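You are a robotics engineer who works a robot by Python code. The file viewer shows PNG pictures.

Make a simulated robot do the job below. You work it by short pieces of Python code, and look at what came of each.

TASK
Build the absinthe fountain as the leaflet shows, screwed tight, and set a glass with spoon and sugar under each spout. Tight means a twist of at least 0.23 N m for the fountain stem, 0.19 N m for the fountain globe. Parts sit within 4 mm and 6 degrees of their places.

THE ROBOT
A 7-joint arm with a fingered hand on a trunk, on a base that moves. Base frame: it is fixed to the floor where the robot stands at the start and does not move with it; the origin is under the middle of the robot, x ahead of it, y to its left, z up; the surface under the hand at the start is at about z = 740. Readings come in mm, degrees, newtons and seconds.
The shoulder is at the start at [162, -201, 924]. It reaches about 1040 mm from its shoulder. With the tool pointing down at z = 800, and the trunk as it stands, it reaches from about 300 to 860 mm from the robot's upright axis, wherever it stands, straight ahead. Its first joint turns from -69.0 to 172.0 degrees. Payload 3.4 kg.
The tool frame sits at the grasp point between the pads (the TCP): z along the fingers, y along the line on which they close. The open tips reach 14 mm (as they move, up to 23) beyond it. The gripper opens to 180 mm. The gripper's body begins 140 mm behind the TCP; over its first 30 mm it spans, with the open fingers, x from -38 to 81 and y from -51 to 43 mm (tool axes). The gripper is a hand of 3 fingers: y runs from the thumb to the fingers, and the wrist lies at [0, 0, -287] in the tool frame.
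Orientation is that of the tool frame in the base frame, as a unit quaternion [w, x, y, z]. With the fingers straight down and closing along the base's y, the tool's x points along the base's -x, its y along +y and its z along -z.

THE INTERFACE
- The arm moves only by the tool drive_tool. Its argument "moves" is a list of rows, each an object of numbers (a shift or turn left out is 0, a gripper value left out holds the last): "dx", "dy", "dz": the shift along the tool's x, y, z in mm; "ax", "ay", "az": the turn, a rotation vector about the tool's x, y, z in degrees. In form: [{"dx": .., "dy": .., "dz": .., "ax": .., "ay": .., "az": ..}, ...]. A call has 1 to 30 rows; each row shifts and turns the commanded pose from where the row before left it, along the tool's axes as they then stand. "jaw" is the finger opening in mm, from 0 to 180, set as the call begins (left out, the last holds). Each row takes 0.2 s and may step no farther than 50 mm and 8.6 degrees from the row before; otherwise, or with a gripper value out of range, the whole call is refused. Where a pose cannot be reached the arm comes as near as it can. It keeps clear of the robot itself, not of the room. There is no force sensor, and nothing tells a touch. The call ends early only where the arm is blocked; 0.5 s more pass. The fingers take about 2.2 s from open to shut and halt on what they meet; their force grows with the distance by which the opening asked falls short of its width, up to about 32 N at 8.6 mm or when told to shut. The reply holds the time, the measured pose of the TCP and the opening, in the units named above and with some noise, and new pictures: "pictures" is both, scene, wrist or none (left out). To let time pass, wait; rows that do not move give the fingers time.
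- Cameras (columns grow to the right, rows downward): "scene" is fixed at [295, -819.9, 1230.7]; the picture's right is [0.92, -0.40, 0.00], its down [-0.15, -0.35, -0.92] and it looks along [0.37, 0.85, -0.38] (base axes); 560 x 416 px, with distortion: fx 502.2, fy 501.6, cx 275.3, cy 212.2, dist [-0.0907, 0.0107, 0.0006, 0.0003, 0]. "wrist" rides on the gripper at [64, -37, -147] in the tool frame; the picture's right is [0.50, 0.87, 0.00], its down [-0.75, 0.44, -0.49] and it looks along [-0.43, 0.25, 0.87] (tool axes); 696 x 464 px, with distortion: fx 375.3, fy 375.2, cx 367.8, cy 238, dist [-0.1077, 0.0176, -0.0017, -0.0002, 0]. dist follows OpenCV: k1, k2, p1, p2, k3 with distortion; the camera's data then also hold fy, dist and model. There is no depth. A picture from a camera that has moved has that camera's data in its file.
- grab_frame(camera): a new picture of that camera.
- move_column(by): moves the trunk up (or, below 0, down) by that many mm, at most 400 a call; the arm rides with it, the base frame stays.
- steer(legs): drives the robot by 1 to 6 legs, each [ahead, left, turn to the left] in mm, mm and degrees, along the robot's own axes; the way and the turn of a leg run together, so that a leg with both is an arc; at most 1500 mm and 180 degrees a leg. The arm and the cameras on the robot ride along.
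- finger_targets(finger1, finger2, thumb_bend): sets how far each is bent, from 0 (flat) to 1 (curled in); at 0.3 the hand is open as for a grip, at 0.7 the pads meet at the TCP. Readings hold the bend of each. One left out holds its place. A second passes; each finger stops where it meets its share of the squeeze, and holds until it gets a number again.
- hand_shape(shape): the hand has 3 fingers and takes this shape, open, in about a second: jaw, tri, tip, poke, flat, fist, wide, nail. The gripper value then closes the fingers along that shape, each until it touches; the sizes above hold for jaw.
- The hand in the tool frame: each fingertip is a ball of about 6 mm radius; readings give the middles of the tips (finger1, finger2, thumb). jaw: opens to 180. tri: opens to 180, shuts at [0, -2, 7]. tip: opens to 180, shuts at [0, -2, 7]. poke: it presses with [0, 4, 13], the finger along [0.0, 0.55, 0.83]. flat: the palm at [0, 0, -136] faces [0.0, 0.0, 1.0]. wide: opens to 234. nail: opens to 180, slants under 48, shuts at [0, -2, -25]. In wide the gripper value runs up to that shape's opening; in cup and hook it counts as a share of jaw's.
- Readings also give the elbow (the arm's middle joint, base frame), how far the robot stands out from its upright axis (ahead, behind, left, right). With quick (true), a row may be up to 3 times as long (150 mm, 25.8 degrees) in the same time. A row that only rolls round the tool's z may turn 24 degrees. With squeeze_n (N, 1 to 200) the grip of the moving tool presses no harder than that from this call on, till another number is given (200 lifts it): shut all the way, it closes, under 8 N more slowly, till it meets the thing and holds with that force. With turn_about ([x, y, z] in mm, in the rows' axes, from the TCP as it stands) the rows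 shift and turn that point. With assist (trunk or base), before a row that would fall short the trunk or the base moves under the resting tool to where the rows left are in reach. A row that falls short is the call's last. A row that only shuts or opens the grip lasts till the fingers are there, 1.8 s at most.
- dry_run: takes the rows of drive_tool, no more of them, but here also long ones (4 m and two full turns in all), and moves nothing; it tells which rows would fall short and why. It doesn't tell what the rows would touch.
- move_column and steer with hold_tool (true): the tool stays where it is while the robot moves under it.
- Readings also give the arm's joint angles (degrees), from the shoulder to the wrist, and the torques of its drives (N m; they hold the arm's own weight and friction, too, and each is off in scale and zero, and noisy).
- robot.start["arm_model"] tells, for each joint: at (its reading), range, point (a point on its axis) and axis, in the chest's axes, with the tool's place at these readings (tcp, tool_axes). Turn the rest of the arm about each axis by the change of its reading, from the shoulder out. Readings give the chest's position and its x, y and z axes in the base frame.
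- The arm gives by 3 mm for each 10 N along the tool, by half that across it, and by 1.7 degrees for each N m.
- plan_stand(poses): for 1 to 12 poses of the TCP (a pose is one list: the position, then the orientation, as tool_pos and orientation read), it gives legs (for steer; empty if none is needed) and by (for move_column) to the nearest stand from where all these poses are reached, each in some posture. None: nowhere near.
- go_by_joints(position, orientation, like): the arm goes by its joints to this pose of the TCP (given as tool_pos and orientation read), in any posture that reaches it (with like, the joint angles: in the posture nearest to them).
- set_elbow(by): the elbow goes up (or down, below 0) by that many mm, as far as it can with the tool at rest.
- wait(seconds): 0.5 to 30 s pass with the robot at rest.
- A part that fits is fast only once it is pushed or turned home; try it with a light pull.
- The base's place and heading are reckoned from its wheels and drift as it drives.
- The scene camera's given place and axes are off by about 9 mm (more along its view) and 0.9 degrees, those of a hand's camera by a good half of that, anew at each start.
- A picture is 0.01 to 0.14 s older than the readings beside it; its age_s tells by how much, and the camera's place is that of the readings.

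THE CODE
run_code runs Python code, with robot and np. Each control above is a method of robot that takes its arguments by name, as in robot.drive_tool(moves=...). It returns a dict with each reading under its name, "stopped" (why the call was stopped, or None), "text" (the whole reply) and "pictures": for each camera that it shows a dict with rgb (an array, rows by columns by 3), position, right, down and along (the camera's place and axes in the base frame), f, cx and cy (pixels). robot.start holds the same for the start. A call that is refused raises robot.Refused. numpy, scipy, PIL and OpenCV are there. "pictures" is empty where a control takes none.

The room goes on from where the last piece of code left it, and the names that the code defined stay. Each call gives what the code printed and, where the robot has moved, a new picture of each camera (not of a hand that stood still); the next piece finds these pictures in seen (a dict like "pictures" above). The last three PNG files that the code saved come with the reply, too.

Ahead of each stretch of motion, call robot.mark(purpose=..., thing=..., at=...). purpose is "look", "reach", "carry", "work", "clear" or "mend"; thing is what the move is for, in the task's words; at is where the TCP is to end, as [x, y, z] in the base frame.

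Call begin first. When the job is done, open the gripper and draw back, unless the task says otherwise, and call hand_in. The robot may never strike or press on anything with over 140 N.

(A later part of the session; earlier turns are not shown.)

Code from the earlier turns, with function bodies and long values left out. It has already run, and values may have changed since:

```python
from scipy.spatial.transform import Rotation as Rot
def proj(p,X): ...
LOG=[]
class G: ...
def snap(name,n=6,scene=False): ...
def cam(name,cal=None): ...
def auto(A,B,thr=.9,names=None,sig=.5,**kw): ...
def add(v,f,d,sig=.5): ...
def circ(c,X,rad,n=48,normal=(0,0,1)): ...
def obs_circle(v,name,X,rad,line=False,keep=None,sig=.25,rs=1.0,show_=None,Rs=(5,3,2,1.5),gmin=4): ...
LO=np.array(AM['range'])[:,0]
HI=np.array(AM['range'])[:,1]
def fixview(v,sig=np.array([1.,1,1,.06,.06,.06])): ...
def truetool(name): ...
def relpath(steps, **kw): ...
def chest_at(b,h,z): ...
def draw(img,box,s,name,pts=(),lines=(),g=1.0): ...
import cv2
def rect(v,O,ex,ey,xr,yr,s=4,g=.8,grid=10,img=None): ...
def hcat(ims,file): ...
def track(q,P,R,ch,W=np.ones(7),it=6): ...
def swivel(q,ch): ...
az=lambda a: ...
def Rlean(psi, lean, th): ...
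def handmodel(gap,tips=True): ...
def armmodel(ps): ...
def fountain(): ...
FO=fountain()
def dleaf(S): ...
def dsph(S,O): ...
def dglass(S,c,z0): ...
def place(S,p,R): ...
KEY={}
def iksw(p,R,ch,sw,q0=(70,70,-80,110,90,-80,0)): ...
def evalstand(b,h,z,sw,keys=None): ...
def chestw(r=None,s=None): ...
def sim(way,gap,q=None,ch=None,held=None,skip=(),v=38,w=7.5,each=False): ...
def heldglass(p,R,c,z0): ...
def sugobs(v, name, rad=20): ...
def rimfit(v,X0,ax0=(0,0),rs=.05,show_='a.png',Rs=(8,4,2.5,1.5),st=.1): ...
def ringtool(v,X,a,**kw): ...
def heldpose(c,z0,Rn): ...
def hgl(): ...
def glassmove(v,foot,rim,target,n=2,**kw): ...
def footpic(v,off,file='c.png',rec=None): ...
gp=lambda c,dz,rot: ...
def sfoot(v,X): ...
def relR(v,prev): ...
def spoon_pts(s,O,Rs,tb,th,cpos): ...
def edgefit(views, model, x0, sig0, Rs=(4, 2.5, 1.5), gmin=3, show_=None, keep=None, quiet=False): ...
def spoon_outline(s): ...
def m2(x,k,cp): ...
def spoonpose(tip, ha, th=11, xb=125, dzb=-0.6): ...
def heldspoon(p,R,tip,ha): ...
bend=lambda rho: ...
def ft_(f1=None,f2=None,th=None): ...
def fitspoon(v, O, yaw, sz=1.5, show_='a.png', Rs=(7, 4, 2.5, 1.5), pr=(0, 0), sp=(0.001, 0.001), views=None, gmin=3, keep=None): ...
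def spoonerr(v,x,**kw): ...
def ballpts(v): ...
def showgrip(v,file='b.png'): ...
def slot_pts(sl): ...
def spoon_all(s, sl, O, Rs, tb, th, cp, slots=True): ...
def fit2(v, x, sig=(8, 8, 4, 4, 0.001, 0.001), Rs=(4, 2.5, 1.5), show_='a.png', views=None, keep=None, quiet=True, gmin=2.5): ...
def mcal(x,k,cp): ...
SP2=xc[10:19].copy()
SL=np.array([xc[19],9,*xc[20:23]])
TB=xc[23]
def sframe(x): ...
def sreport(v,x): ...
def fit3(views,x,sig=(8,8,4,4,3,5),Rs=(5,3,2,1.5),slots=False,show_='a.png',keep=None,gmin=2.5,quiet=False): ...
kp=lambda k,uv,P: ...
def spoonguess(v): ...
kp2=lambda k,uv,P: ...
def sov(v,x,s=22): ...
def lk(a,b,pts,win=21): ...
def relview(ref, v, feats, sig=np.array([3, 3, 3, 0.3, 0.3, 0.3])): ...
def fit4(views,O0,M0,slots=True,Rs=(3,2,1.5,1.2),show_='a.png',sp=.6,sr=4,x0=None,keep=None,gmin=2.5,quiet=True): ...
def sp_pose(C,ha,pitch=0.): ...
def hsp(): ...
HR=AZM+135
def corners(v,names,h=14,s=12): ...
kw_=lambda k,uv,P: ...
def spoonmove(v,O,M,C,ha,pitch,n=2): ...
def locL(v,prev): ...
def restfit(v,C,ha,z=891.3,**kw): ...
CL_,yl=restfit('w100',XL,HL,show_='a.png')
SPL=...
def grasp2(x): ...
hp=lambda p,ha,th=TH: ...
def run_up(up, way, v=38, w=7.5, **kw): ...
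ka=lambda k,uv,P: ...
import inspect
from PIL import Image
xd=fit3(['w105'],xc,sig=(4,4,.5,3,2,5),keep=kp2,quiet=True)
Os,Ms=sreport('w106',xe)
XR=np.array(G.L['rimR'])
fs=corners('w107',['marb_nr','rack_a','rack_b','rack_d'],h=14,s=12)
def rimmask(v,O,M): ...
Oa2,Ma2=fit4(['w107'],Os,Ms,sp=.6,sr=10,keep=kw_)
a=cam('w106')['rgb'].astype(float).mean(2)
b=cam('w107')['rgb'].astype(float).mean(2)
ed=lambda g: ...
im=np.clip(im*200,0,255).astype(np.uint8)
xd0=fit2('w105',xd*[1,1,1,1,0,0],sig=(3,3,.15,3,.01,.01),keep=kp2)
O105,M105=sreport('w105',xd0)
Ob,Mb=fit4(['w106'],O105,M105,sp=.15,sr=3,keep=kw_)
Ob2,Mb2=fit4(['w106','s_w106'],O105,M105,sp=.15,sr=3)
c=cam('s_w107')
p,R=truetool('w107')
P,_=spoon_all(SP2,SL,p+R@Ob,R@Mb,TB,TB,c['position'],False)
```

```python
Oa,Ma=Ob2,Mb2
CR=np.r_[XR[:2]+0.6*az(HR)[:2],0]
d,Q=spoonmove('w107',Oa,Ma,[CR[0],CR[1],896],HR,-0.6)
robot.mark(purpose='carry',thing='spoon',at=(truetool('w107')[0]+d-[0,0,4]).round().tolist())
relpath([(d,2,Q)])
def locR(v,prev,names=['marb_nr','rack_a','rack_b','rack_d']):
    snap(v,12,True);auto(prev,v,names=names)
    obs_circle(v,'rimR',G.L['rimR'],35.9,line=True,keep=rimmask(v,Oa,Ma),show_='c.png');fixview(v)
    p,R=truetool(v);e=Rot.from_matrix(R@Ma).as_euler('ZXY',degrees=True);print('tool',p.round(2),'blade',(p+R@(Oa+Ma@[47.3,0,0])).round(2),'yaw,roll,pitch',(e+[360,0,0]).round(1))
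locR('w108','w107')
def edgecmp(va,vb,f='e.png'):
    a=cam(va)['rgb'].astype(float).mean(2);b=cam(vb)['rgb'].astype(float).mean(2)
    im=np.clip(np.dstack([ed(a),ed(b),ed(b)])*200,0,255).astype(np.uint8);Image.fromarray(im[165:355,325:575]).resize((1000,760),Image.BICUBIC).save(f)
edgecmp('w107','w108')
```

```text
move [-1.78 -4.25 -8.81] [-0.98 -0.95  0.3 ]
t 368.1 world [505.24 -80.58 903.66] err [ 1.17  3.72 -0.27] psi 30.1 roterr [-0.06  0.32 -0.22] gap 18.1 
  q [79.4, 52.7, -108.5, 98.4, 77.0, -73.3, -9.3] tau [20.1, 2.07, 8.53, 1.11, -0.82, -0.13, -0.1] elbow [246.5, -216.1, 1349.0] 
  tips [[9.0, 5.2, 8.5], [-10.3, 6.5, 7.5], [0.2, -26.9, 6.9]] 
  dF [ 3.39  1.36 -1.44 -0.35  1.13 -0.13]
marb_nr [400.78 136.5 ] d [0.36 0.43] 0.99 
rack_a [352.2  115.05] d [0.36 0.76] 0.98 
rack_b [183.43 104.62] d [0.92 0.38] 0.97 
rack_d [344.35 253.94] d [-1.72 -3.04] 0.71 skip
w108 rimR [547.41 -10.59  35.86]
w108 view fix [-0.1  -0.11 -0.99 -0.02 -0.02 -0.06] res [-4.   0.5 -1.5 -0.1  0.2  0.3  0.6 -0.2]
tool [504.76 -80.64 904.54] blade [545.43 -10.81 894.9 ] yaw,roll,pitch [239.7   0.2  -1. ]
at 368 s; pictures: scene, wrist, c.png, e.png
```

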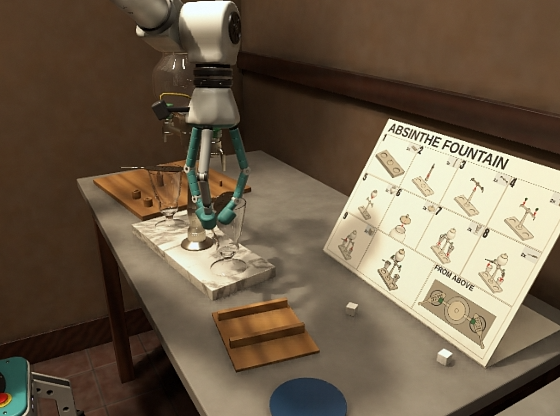

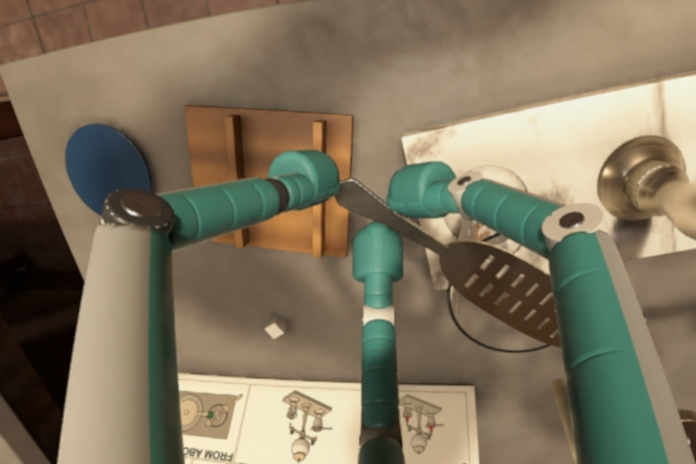

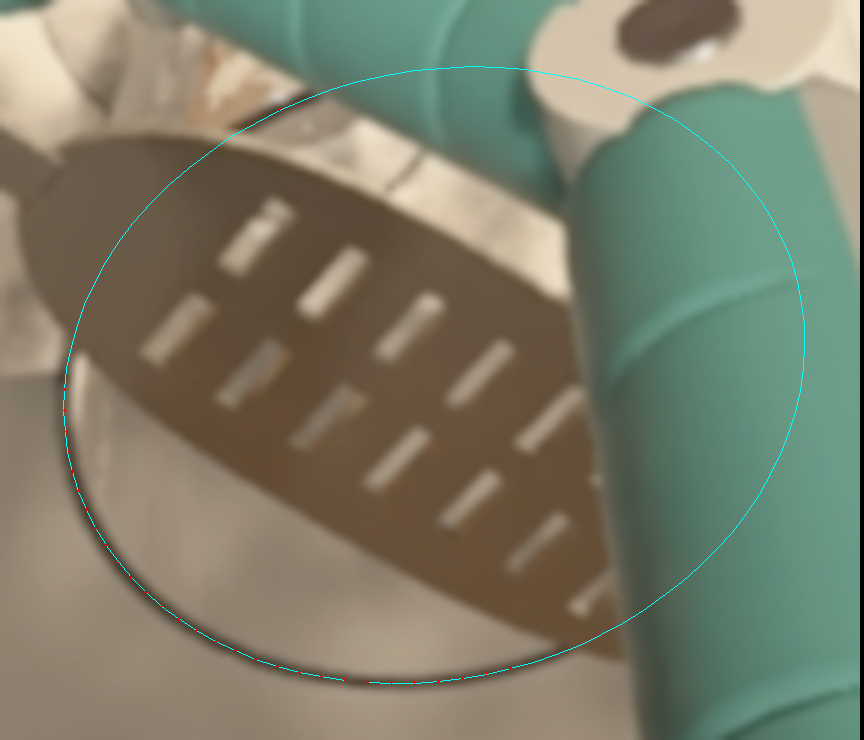

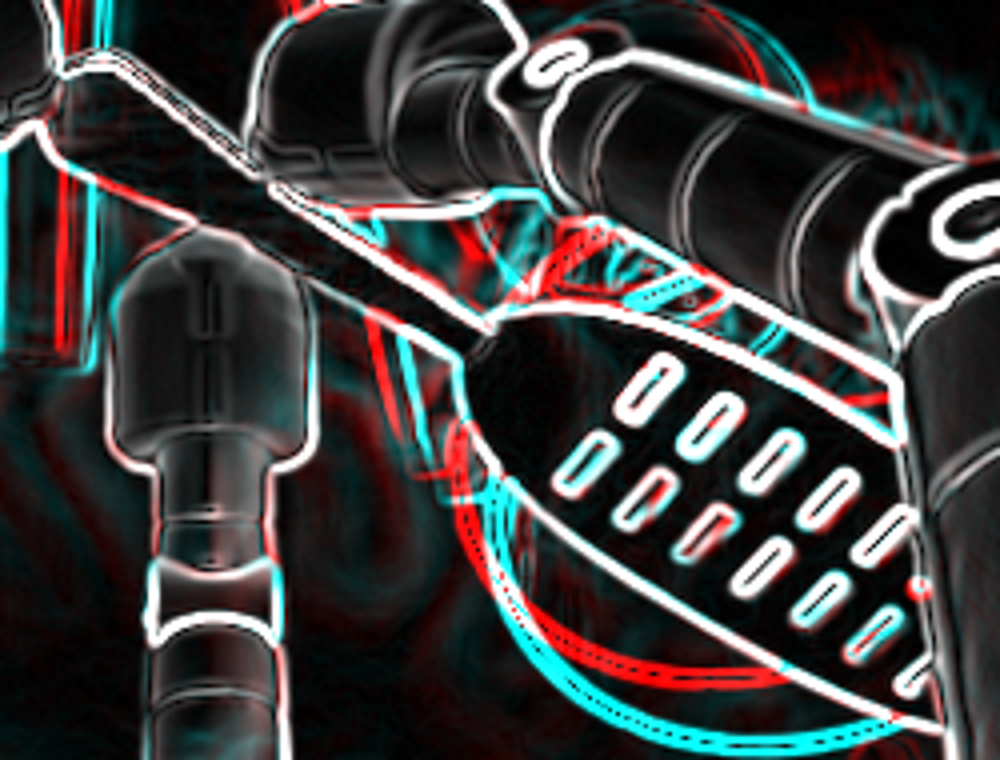

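```python
relpath([([1.6,0,-1],1),([0,0,-2.4],1)])
locR('w109','w108',['marb_nr','rack_a','rack_b'])
edgecmp('w108','w109')
```

```text
t 368.8 world [505.18 -82.97 900.9 ] err [-0.49  1.33  0.37] psi 30.1 roterr [ 0.12  0.24 -0.22] gap 18.3 
  q [79.1, 52.4, -108.5, 97.7, 76.9, -73.1, -9.5] tau [20.43, 1.78, 8.84, 0.49, -0.8, -0.12, -0.07] elbow [246.4, -212.6, 1348.1] 
  tips [[9.0, 5.2, 8.5], [-10.3, 6.5, 7.5], [0.2, -26.9, 6.9]] 
  dF [-2.68  0.15  0.43 -0.04 -0.77  0.14]
marb_nr [401.84 135.42] d [-2.22 -1.52] 0.99 
rack_a [352.79 113.79] d [-1.98 -1.42] 0.98 
rack_b [182.38 103.27] d [-1.7 -1.4] 0.98 
w109 rimR [546.22 -12.02  35.91]
w109 view fix [ 1.42  1.02 -0.17 -0.04  0.01 -0.03] res [-3.3  0.6 -1.  -0.2  0.8  0.4  0.5 -0.1]
tool [506.12 -81.47 901.33] blade [546.79 -11.67 891.49] yaw,roll,pitch [239.7   0.3  -1.1]
at 369 s; pictures: scene, wrist, c.png, e.png
```

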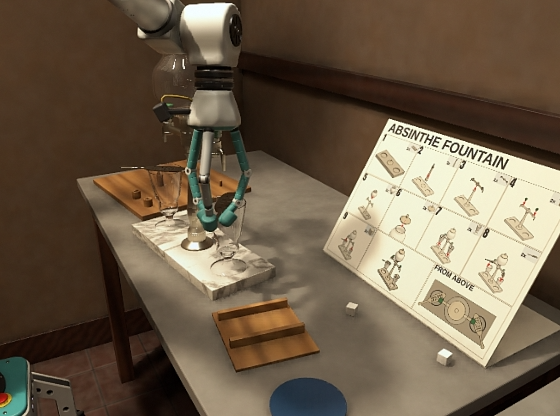

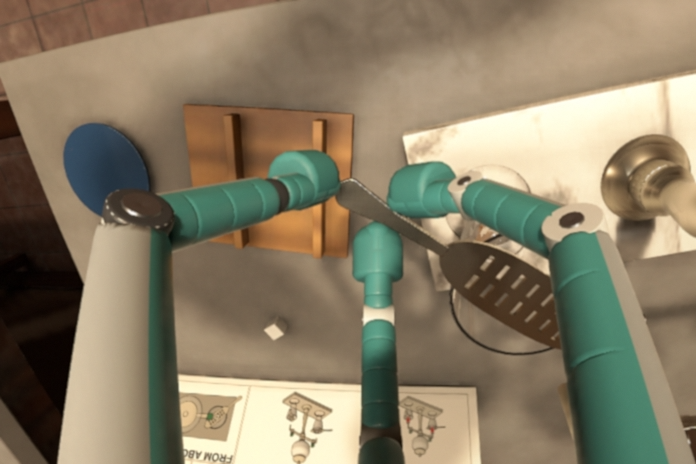

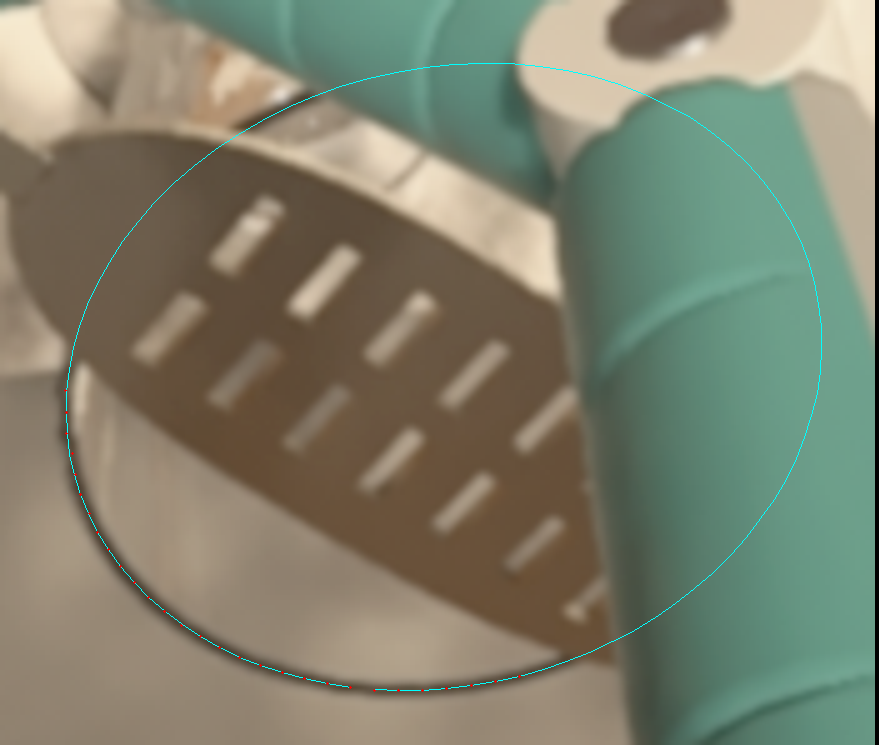

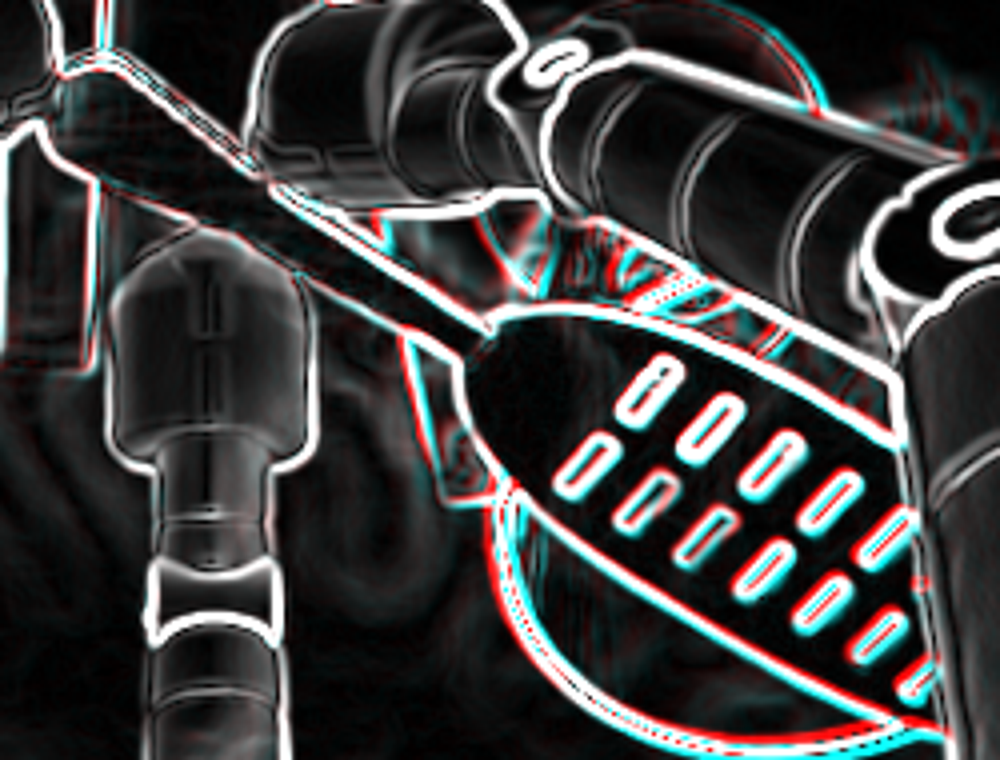

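```python
robot.mark(purpose='clear',thing='spoon',at=[504,-84,930])
ft_(19,19,35)
snap('w110',12,True);auto('w109','w110',names=['marb_nr','rack_a','rack_b'])
obs_circle('w110','rimR',G.L['rimR'],35.9,line=True,keep=rimmask('w110',Oa,Ma),show_='c.png');fixview('w110')
CR_,har=restfit('w110',XR,HR,z=891.0)
edgecmp('w109','w110')
```

```text
t 369.8 q7 -9.5 tau7 -0.06 gap 33.4 rad [20.5 20.3 35.1] lat [0.3 0.1 0.2] tipz [7.7 6.9 7.2] pos [507.7, -80.1, 900.3] 
  bend [0.64, 0.64, 0.57] fingers
marb_nr [401.66 136.32] d [-1.17 -1.64] 0.99 
rack_a [352.38 114.55] d [-1.16 -1.69] 0.95 
rack_b [181.94 103.89] d [-0.49 -1.87] 0.99 
w110 rimR [546.16 -11.88  36.04]
w110 view fix [ 1.15  1.07 -0.38 -0.06 -0.   -0.1 ] res [-3.7  0.7 -1.1  0.1  0.2  0.7  0.7 -0.3]
w110 blade centre [550.8 -10.1 886.8] yaw 239.9
at 370 s; pictures: scene, wrist, c.png, a.png, e.png
```

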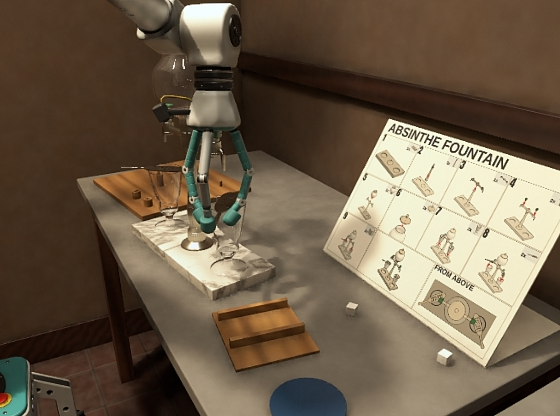

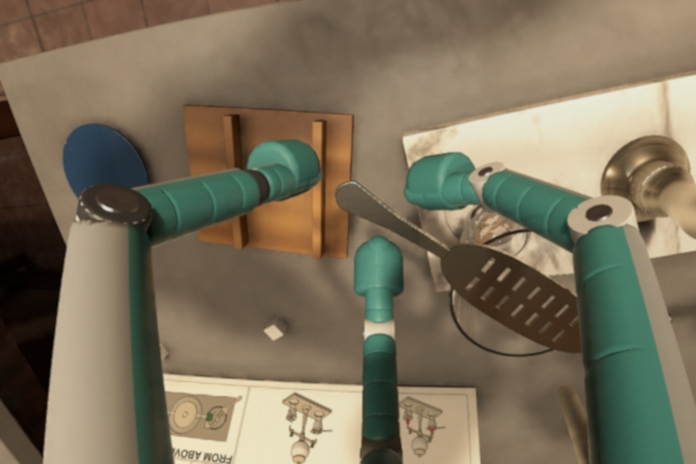

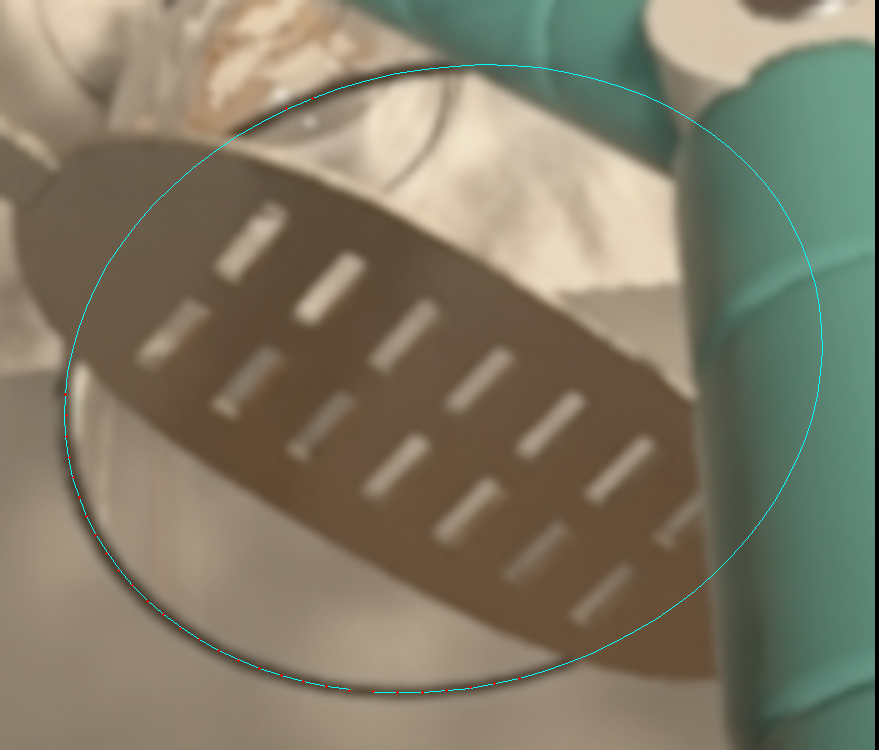

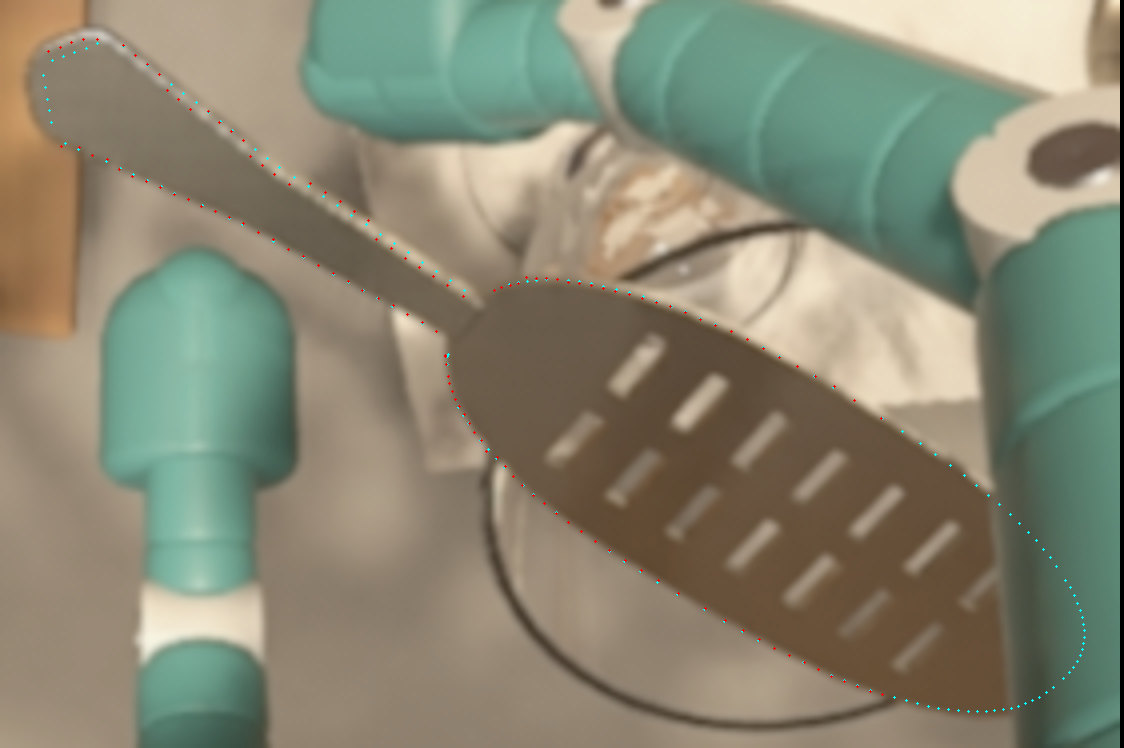

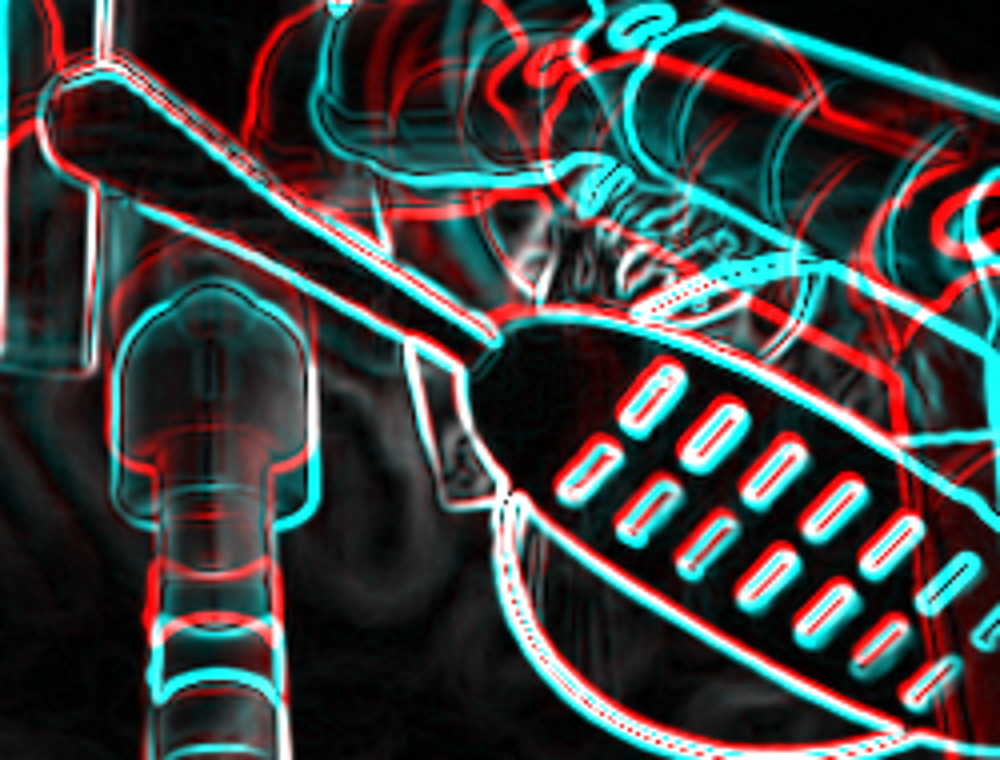

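```python
x0=np.r_[np.r_[XR[:2],891.0]-az(HR)*47.3,HR,0,0]
xr_=fit3(['w110'],x0,sig=(5,5,.01,3,.01,.01),keep=kw_,quiet=True,slots=True,Rs=(3,2,1.5));CR_=xr_[:3]+az(xr_[3])*47.3;print(CR_,xr_[3], XR)
Image.fromarray(rect('w110',np.r_[XR[:2],892],-az(HR),az(HR-90),(-115,50),(-45,45),s=6)).save('b.png')
for v in('w107','w108','w109','w110'): sugobs(v,'sug1')
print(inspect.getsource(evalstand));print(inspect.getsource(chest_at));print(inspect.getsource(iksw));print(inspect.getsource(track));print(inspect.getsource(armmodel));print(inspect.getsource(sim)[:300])
```

```text
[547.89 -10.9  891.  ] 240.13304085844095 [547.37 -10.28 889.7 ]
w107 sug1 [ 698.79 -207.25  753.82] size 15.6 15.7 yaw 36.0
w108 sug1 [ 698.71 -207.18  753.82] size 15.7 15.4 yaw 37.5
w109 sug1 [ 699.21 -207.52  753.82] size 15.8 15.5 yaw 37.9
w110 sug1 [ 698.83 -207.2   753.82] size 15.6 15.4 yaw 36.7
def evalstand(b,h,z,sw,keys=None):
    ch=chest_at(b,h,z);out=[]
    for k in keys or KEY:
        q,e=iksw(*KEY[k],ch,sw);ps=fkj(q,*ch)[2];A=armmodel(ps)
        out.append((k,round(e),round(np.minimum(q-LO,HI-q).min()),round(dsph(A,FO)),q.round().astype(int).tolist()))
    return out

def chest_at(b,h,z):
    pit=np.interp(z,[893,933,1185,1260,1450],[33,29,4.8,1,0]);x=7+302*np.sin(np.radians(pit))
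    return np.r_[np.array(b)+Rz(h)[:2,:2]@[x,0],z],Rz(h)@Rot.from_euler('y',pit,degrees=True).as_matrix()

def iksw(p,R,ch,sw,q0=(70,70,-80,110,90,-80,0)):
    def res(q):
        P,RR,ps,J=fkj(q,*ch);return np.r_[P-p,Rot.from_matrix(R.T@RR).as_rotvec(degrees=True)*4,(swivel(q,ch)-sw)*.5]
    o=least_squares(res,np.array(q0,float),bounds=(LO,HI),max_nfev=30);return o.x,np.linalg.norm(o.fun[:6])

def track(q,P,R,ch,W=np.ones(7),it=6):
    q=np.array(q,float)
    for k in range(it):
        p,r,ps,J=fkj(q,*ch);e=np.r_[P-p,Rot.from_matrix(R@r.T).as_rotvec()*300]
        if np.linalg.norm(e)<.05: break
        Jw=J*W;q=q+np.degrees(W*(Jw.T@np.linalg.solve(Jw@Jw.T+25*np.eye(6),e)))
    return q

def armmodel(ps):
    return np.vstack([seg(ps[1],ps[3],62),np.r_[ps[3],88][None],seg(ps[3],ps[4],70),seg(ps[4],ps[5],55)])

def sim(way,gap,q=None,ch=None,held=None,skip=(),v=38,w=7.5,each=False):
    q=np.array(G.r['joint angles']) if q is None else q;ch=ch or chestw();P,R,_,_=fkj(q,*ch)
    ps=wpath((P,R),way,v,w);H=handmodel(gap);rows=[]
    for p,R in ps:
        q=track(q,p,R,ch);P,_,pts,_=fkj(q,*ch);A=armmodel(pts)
at 370 s; pictures: a.png, b.png
```

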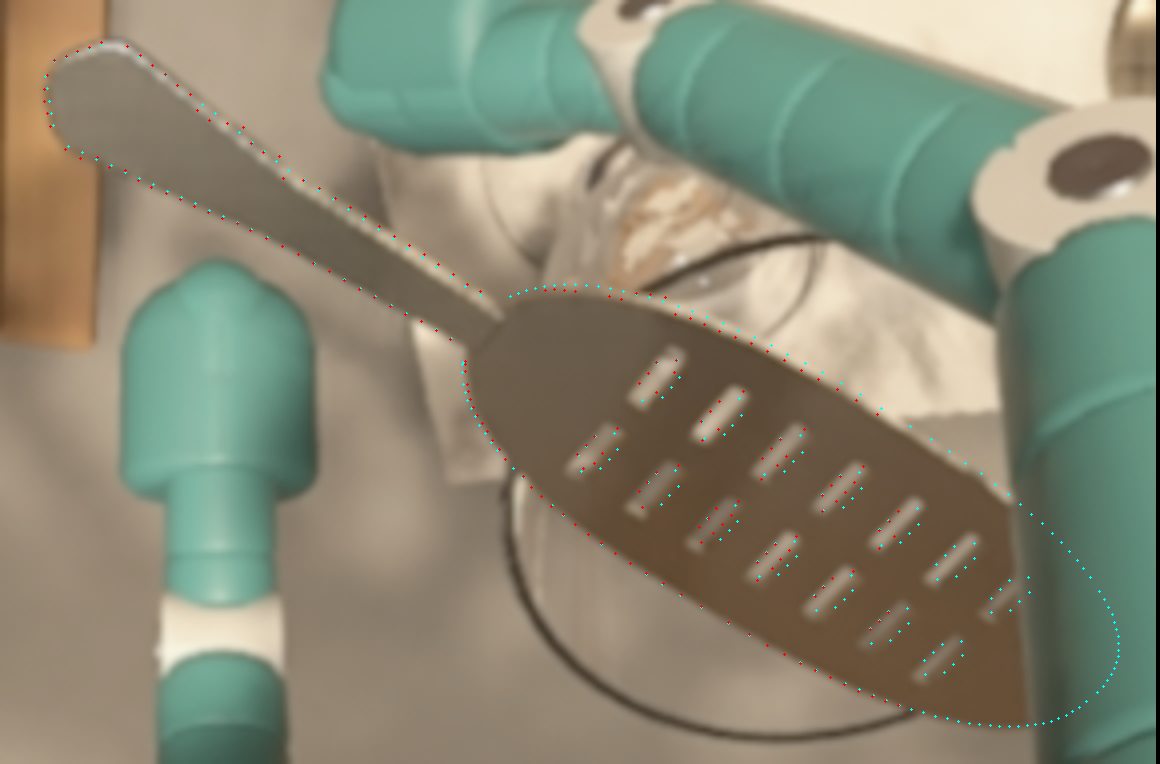

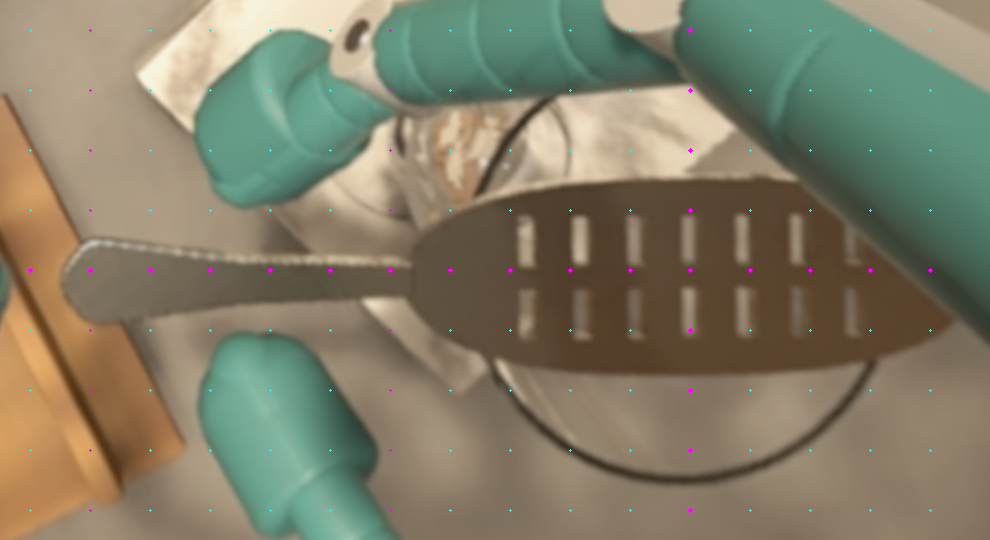

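```python
CR_=np.array([548.0,-10.7,891.]);print(CL_)
print(FO.round(0).astype(int).tolist())
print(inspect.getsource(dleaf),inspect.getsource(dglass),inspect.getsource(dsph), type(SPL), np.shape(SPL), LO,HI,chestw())
H=handmodel(19)
for nm,C,psis,lz in (('L',CL_,(30.6,38,45.6,53,60.6),(104,120,135,150)),('R',CR_,(-29.4,-22,-14.4,-7,0.6),(254,270,284,300))):
    for psi in psis:
        out=[]
        for th in (0,3,5,8):
            b=max((dsph(place(H,np.r_[C[:2],904.5]-Rlean(psi,l,th)[:,2]*7,Rlean(psi,l,th)),FO),l) for l in lz);out.append((th,round(b[0],1),b[1]))
        print(nm,psi,out)
```

```text
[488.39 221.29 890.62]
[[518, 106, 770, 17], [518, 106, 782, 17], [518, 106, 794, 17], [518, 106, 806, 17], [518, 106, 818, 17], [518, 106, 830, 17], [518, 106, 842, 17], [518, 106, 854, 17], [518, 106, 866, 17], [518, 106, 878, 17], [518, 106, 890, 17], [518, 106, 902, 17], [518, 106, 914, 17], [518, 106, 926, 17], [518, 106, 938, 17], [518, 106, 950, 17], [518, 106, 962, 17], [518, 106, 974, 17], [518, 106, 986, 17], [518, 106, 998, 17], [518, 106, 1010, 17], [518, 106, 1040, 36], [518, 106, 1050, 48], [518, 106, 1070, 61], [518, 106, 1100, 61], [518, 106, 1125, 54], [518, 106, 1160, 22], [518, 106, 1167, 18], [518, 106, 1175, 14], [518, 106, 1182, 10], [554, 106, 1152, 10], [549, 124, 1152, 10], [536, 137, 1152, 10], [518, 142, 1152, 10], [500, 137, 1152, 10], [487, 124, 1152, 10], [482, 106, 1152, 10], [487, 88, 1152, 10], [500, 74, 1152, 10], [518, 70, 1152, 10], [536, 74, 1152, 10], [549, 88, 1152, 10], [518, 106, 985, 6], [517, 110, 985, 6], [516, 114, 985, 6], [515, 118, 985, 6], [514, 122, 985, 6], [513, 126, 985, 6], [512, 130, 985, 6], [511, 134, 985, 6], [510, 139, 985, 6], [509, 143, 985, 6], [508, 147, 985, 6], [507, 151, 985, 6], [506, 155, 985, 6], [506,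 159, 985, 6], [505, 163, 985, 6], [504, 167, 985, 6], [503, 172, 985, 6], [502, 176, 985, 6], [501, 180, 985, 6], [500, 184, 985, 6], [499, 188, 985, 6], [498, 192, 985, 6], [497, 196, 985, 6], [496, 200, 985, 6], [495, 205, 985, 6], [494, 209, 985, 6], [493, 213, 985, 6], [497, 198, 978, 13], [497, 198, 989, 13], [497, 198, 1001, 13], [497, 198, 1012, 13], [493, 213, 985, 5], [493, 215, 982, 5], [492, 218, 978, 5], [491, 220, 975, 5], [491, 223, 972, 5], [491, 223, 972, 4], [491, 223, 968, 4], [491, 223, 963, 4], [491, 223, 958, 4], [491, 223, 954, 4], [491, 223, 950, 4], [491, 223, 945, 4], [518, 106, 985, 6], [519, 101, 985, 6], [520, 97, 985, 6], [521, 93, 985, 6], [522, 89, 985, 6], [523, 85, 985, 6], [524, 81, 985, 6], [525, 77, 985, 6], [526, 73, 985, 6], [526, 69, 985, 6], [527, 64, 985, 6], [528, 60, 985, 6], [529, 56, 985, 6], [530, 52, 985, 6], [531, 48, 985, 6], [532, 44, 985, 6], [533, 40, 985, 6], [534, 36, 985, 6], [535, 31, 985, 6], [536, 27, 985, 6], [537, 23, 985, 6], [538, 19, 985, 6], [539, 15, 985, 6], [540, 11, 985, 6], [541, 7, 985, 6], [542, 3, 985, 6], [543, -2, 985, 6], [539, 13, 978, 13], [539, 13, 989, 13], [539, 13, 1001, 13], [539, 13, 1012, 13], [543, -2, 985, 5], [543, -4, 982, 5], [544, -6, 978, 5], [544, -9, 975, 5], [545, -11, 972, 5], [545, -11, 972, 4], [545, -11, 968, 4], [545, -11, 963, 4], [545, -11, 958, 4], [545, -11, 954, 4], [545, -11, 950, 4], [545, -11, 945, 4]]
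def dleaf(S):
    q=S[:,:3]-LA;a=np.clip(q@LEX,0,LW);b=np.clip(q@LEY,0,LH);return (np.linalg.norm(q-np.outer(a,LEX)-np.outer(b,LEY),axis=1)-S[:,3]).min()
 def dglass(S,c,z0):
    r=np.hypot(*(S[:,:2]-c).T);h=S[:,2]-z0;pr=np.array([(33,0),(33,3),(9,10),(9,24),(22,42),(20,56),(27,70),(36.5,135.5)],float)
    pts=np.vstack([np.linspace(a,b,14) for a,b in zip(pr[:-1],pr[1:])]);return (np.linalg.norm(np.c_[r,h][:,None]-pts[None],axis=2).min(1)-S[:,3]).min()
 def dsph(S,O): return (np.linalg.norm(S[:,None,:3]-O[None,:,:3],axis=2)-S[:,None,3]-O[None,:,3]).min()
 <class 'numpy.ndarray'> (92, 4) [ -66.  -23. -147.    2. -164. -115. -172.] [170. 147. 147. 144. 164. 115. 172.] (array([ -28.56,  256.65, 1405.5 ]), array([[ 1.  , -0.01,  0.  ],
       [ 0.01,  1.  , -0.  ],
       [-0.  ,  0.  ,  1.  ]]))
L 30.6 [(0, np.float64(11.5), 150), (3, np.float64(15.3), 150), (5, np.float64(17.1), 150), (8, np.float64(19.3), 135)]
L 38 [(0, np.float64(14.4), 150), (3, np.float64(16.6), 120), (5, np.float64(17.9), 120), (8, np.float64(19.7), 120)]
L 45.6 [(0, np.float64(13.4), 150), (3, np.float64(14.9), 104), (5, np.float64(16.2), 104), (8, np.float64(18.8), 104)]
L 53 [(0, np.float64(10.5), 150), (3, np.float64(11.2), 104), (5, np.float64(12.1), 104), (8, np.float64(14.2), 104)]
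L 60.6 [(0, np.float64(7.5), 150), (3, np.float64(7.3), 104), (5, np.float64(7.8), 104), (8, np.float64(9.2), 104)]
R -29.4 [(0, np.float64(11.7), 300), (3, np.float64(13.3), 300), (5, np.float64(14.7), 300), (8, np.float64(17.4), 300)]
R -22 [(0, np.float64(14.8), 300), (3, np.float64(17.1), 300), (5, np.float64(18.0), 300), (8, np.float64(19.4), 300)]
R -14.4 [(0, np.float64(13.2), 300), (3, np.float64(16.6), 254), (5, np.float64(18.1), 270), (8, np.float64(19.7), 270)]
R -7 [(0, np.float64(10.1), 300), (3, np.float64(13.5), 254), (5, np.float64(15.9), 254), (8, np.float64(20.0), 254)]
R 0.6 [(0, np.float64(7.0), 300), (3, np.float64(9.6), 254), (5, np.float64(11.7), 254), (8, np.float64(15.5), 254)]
at 370 s; pictures: none, as the robot has not moved
```

```python
S1=np.array([698.8,-207.3,738.2]);S2=np.array([757.8,-370.9,738.2])
def sgp(C,psi,l=0,th=0,h=12.):
    R=Rlean(psi,l,th);return np.r_[C[:2],C[2]+h]-R[:,2]*7,R
BL=np.r_[CL_[:2],892.3];BR=np.r_[CR_[:2],892.3]
KEY.update({'pL':sgp(BL,42,115,3),'pR':sgp(BR,-16,275,3),'s1a':sgp(S1,-25),'s1b':sgp(S1,65),'s1r':sgp(S1,6),'s2r':sgp(S2,25),'s2l':sgp(S2,-7)})
print(np.array(G.r['joint angles']),swivel(np.array(G.r['joint angles']),chestw()))
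for b,h,z in [((-32,256),0.5,1404),((-32,256),0.5,1300),((50,100),0,1404),((50,100),0,1330),((80,50),0,1404),((80,50),0,1330),((80,120),-10,1330),((60,160),-15,1330)]:
    print(b,h,z)
    for o in evalstand(b,h,z,15,['pL','pR','s1a','s1r','s2r','s2l']): print('   ',o)
```

```text
[  79.1   52.5 -108.5   97.8   76.8  -73.    -9.5] 13.781526536922799
(-32, 256) 0.5 1404
    ('pL', 0, 31, 30, [85, 24, -116, 104, 76, -67, 37])
    ('pR', 0, 38, 45, [82, 48, -109, 95, 84, -63, -57])
    ('s1a', 54, 18, 112, [61, 23, -92, 20, 90, -52, -116])
    ('s1r', 54, 18, 112, [61, 23, -92, 20, 90, -52, -85])
    ('s2r', 134, 18, 180, [61, 31, -94, 20, 90, -40, -71])
    ('s2l', 134, 18, 180, [61, 31, -94, 20, 90, -40, -103])
(-32, 256) 0.5 1300
    ('pL', 0, 32, 22, [95, 27, -111, 112, 85, -73, 37])
    ('pR', 0, 36, 45, [95, 52, -111, 103, 91, -70, -56])
    ('s1a', 24, 18, 102, [70, 25, -90, 20, 90, -65, -118])
    ('s1r', 24, 18, 102, [70, 25, -90, 20, 90, -65, -87])
    ('s2r', 103, 18, 166, [69, 33, -92, 20, 90, -51, -75])
    ('s2l', 103, 18, 166, [69, 33, -92, 20, 90, -51, -107])
(50, 100) 0 1404
    ('pL', 0, 27, 17, [85, 4, -117, 103, 78, -67, 55])
    ('pR', 0, 31, 45, [85, 38, -116, 112, 75, -62, -28])
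    ('s1a', 0, 44, 191, [64, 28, -103, 51, 87, -57, -88])
    ('s1r', 0, 44, 191, [64, 28, -103, 51, 87, -57, -57])
    ('s2r', 43, 18, 227, [61, 24, -91, 20, 90, -53, -67])
    ('s2l', 43, 18, 227, [61, 24, -91, 20, 90, -53, -99])
(50, 100) 0 1330
    ('pL', 0, 29, 8, [92, 6, -112, 108, 84, -72, 55])
    ('pR', 0, 26, 45, [93, 41, -114, 118, 82, -66, -28])
    ('s1a', 0, 42, 195, [72, 36, -105, 67, 85, -61, -81])
    ('s1r', 0, 42, 195, [72, 36, -105, 67, 85, -61, -50])
    ('s2r', 21, 18, 217, [67, 25, -89, 20, 90, -63, -69])
    ('s2l', 21, 18, 217, [67, 25, -89, 20, 90, -63, -101])
(80, 50) 0 1404
    ('pL', 0, 19, 13, [85, -4, -117, 100, 79, -68, 59])
    ('pR', 0, 28, 45, [85, 33, -118, 116, 72, -61, -19])
    ('s1a', 0, 40, 200, [65, 31, -107, 65, 81, -55, -74])
    ('s1r', 0, 40, 200, [65, 31, -107, 65, 81, -55, -43])
    ('s2r', 16, 18, 247, [61, 21, -91, 20, 90, -58, -65])
    ('s2l', 16, 18, 247, [61, 21, -91, 20, 90, -58, -97])
(80, 50) 0 1330
    ('pL', 0, 21, 3, [91, -2, -111, 106, 85, -72, 60])
    ('pR', 0, 23, 45, [93, 35, -115, 121, 80, -66, -19])
    ('s1a', 0, 39, 200, [74, 37, -108, 78, 81, -60, -69])
    ('s1r', 0, 39, 200, [74, 37, -108, 78, 81, -60, -38])
    ('s2r', 0, 37, 294, [69, 31, -97, 39, 92, -64, -56])
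    ('s2l', 0, 37, 294, [69, 31, -97, 39, 92, -64, -88])
(80, 120) -10 1330
    ('pL', 0, 21, 10, [92, -2, -112, 110, 83, -72, 54])
    ('pR', 0, 27, 45, [93, 33, -114, 117, 82, -66, -31])
    ('s1a', 0, 40, 193, [74, 26, -107, 64, 86, -61, -84])
    ('s1r', 0, 40, 193, [74, 26, -107, 64, 86, -61, -53])
    ('s2r', 28, 18, 209, [68, 17, -94, 20, 90, -62, -70])
    ('s2l', 28, 18, 209, [68, 17, -94, 20, 90, -62, -102])
(60, 160) -15 1330
    ('pL', 0, 22, 16, [92, -1, -111, 108, 83, -72, 48])
    ('pR', 0, 34, 45, [92, 30, -112, 110, 85, -67, -40])
    ('s1a', 0, 36, 167, [72, 13, -105, 40, 92, -64, -101])
    ('s1r', 0, 36, 167, [72, 13, -105, 40, 92, -64, -70])
    ('s2r', 61, 18, 197, [69, 14, -97, 20, 90, -56, -71])
    ('s2l', 61, 18, 197, [69, 14, -97, 20, 90, -56, -103])
at 370 s; pictures: none, as the robot has not moved
```

```python
for b,h,z in [((80,50),0,1330),((80,20),0,1360),((80,50),10,1340),((70,0),15,1340)]:
  for sw in (15,30,45,60):
    print(b,h,z,sw)
    for o in evalstand(b,h,z,sw,['pL','pR','s2r']): print('   ',o)
print({k:G.r[k] for k in G.r if k not in('pictures','text')})
```

```text
(80, 50) 0 1330 15
    ('pL', 0, 21, 3, [91, -2, -111, 106, 85, -72, 60])
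    ('pR', 0, 23, 45, [93, 35, -115, 121, 80, -66, -19])
    ('s2r', 0, 37, 294, [69, 31, -97, 39, 92, -64, -56])
(80, 50) 0 1330 30
    ('pL', 0, 17, 25, [101, -6, -119, 106, 93, -61, 60])
    ('pR', 0, 17, 45, [105, 29, -130, 121, 85, -53, -17])
    ('s2r', 0, 37, 295, [72, 30, -108, 39, 102, -61, -57])
(80, 50) 0 1330 45
    ('pL', 0, 11, 37, [110, -12, -127, 105, 102, -50, 59])
    ('pR', 0, 6, 45, [115, 21, -141, 121, 91, -40, -16])
    ('s2r', 0, 28, 290, [75, 28, -119, 37, 112, -58, -59])
(80, 50) 0 1330 60
    ('pL', 0, 4, 44, [118, -19, -133, 105, 113, -39, 54])
    ('pR', 1, 0, 45, [119, 15, -147, 121, 96, -33, -17])
    ('s2r', 0, 19, 280, [77, 26, -128, 36, 122, -56, -61])
(80, 20) 0 1360 15
    ('pL', 0, 16, 7, [88, -7, -113, 99, 84, -71, 59])
    ('pR', 0, 26, 45, [90, 30, -116, 118, 77, -64, -16])
    ('s2r', 0, 32, 297, [66, 26, -97, 34, 92, -62, -56])
(80, 20) 0 1360 30
    ('pL', 0, 12, 27, [98, -11, -121, 99, 92, -60, 59])
    ('pR', 0, 17, 45, [101, 24, -130, 118, 83, -51, -14])
    ('s2r', 0, 32, 298, [69, 25, -106, 34, 101, -60, -57])
(80, 20) 0 1360 45
    ('pL', 0, 6, 37, [106, -17, -128, 99, 102, -49, 58])
    ('pR', 0, 6, 45, [110, 16, -141, 118, 88, -39, -12])
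    ('s2r', 0, 31, 293, [71, 24, -115, 33, 109, -58, -58])
(80, 20) 0 1360 60
    ('pL', 0, 0, 43, [113, -23, -134, 98, 112, -41, 54])
    ('pR', 0, 0, 45, [115, 10, -147, 118, 93, -31, -13])
    ('s2r', 0, 24, 286, [73, 22, -123, 31, 118, -56, -60])
(80, 50) 10 1340 15
    ('pL', 0, 32, 0, [91, 9, -113, 111, 82, -72, 66])
    ('pR', 0, 17, 45, [93, 48, -118, 127, 75, -65, -14])
    ('s2r', 0, 53, 325, [64, 49, -93, 55, 89, -62, -49])
(80, 50) 10 1340 30
    ('pL', 0, 24, 24, [101, 4, -123, 111, 89, -59, 67])
    ('pR', 0, 11, 45, [108, 40, -136, 127, 79, -52, -11])
    ('s2r', 0, 38, 328, [72, 48, -109, 54, 99, -56, -49])
(80, 50) 10 1340 45
    ('pL', 0, 16, 37, [110, -3, -131, 111, 97, -48, 66])
    ('pR', 0, 0, 45, [116, 33, -147, 127, 82, -41, -9])
    ('s2r', 0, 23, 326, [78, 45, -124, 54, 111, -51, -51])
(80, 50) 10 1340 60
    ('pL', 0, 9, 44, [118, -11, -138, 111, 107, -36, 62])
    ('pR', 1, 0, 44, [116, 32, -147, 127, 83, -41, -9])
    ('s2r', 0, 10, 316, [83, 41, -137, 52, 124, -47, -55])
(70, 0) 15 1340 15
    ('pL', 0, 30, 0, [91, 7, -112, 105, 84, -72, 66])
    ('pR', 0, 18, 45, [93, 46, -118, 126, 76, -65, -9])
    ('s2r', 0, 54, 350, [62, 54, -92, 63, 86, -61, -40])
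(70, 0) 15 1340 30
    ('pL', 0, 25, 23, [100, 3, -122, 105, 92, -60, 66])
    ('pR', 0, 12, 45, [107, 39, -135, 126, 80, -52, -6])
    ('s2r', 0, 36, 352, [73, 53, -111, 63, 97, -54, -40])
(70, 0) 15 1340 45
    ('pL', 0, 16, 36, [109, -4, -131, 105, 101, -49, 64])
    ('pR', 0, 0, 45, [116, 31, -147, 126, 83, -40, -4])
    ('s2r', 0, 19, 352, [81, 49, -128, 62, 108, -48, -42])
(70, 0) 15 1340 60
    ('pL', 0, 9, 44, [116, -12, -138, 104, 113, -39, 60])
    ('pR', 1, 0, 44, [116, 30, -147, 126, 84, -40, -4])
    ('s2r', 0, 5, 347, [87, 45, -142, 61, 122, -43, -47])
{'stopped': None, 'clock': 369.8, 'tool_pos': [507.7, -80.1, 900.3], 'orientation': [-0.021, 0.259, 0.963, -0.074], 'finger_gap': 33.4, 'shape': 'fingers', 'bend': [0.64, 0.64, 0.57], 'fingertips': [[17.6, 10.5, 7.7], [-17.6, 10.1, 6.9], [0.2, -35.1, 7.2]], 'joint angles': [79.1, 52.5, -108.5, 97.8, 76.8, -73.0, -9.5], 'joint torques': [19.99, 2.52, 8.0, 1.2, -0.74, -0.1, -0.06], 'elbow': [245.8, -216.5, 1343.3], 'trunk travel left (down, up)': [-512.0, 30.0], 'robot x, y, heading': [-31.8, 270.4, 0.5], 'stands out': [612.0, 287.0, 255.0, 575.0], 'chest position': [-26.9, 260.8, 1405.5], 'chest axes': [[0.9999, 0.0108, -0.0035], [-0.0108, 0.9999, 0.0049], [0.0036, -0.0049, 1.0]]}
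at 370 s; pictures: none, as the robot has not moved
```

```python
last=None
for r in LOG:
    b=r.get('robot x, y, heading')
    if b is not None and (last is None or np.abs(np.array(b)-last).max()>3): print(r['clock'],b,r['chest position'],r['stopped'],r['stands out']);last=np.array(b)
print(G.cal['drift'])
for b,h,z in [((40,230),0,1404),((50,220),0,1404),((50,200),0,1404),((40,230),10,1404),((30,230),15,1404),((50,250),10,1404),((40,230),0,1360)]:
    print(b,h,z,[(o[0],o[1],o[2],o[3],o[4][3]) for o in evalstand(b,h,z,18,['pL','s1a'])])
for b,h,z in [((60,-50),0,1404),((60,-100),0,1404),((70,-20),10,1404),((50,-30),15,1404),((40,-100),10,1404)]:
    print(b,h,z,[(o[0],o[1],o[2],o[3],o[4][3]) for o in evalstand(b,h,z,15,['pR','s2r'])])
```

```text
4.3 [-4.1, 1.3, 0.1] [28.0, 0.1, 1184.8] None [445.0, 255.0, 359.0, 274.0]
13.7 [38.5, 315.9, 25.5] [61.3, 318.0, 1194.4] None [462.0, 276.0, 253.0, 653.0]
27.6 [-24.3, 329.5, 25.5] [-1.9, 337.8, 1184.7] None [484.0, 267.0, 268.0, 667.0]
194.5 [73.3, 484.9, 25.1] [100.3, 492.2, 1182.9] None [789.0, 278.0, 264.0, 458.0]
202.2 [-20.2, 330.7, 25.4] [10.4, 341.1, 1183.3] None [824.0, 273.0, 271.0, 417.0]
298.3 [-31.8, 270.4, 0.5] [-27.5, 259.6, 1409.3] None [712.0, 287.0, 255.0, 695.0]
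{0: array([0., 0., 0.]), 1: array([-0.36, -0.31,  0.43]), 2: array([ 0.88, -0.21,  0.38]), 3: array([-1.8 , -1.74,  0.38]), 4: array([-0.89, -0.79,  0.4 ]), 5: array([-1.61, -3.78,  0.04])}
(40, 230) 0 1404 [('pL', 0, 25, 24, 115), ('s1a', 8, 18, 113, 20)]
(50, 220) 0 1404 [('pL', 0, 25, 23, 116), ('s1a', 0, 19, 115, 21)]
(50, 200) 0 1404 [('pL', 0, 25, 22, 114), ('s1a', 0, 31, 153, 33)]
(40, 230) 10 1404 [('pL', 0, 23, 21, 121), ('s1a', 0, 40, 160, 42)]
(30, 230) 15 1404 [('pL', 0, 22, 21, 122), ('s1a', 0, 43, 163, 45)]
(50, 250) 10 1404 [('pL', 0, 20, 21, 124), ('s1a', 0, 41, 155, 43)]
(40, 230) 0 1360 [('pL', 0, 25, 21, 119), ('s1a', 0, 36, 149, 38)]
(60, -50) 0 1404 [('pR', 0, 31, 45, 105), ('s2r', 12, 18, 293, 20)]
(60, -100) 0 1404 [('pR', 0, 31, 45, 100), ('s2r', 8, 18, 309, 20)]
(70, -20) 10 1404 [('pR', 0, 28, 45, 116), ('s2r', 0, 40, 329, 42)]
(50, -30) 15 1404 [('pR', 0, 29, 45, 115), ('s2r', 0, 38, 327, 40)]
(40, -100) 10 1404 [('pR', 0, 31, 45, 104), ('s2r', 0, 19, 307, 21)]
at 370 s; pictures: none, as the robot has not moved
```

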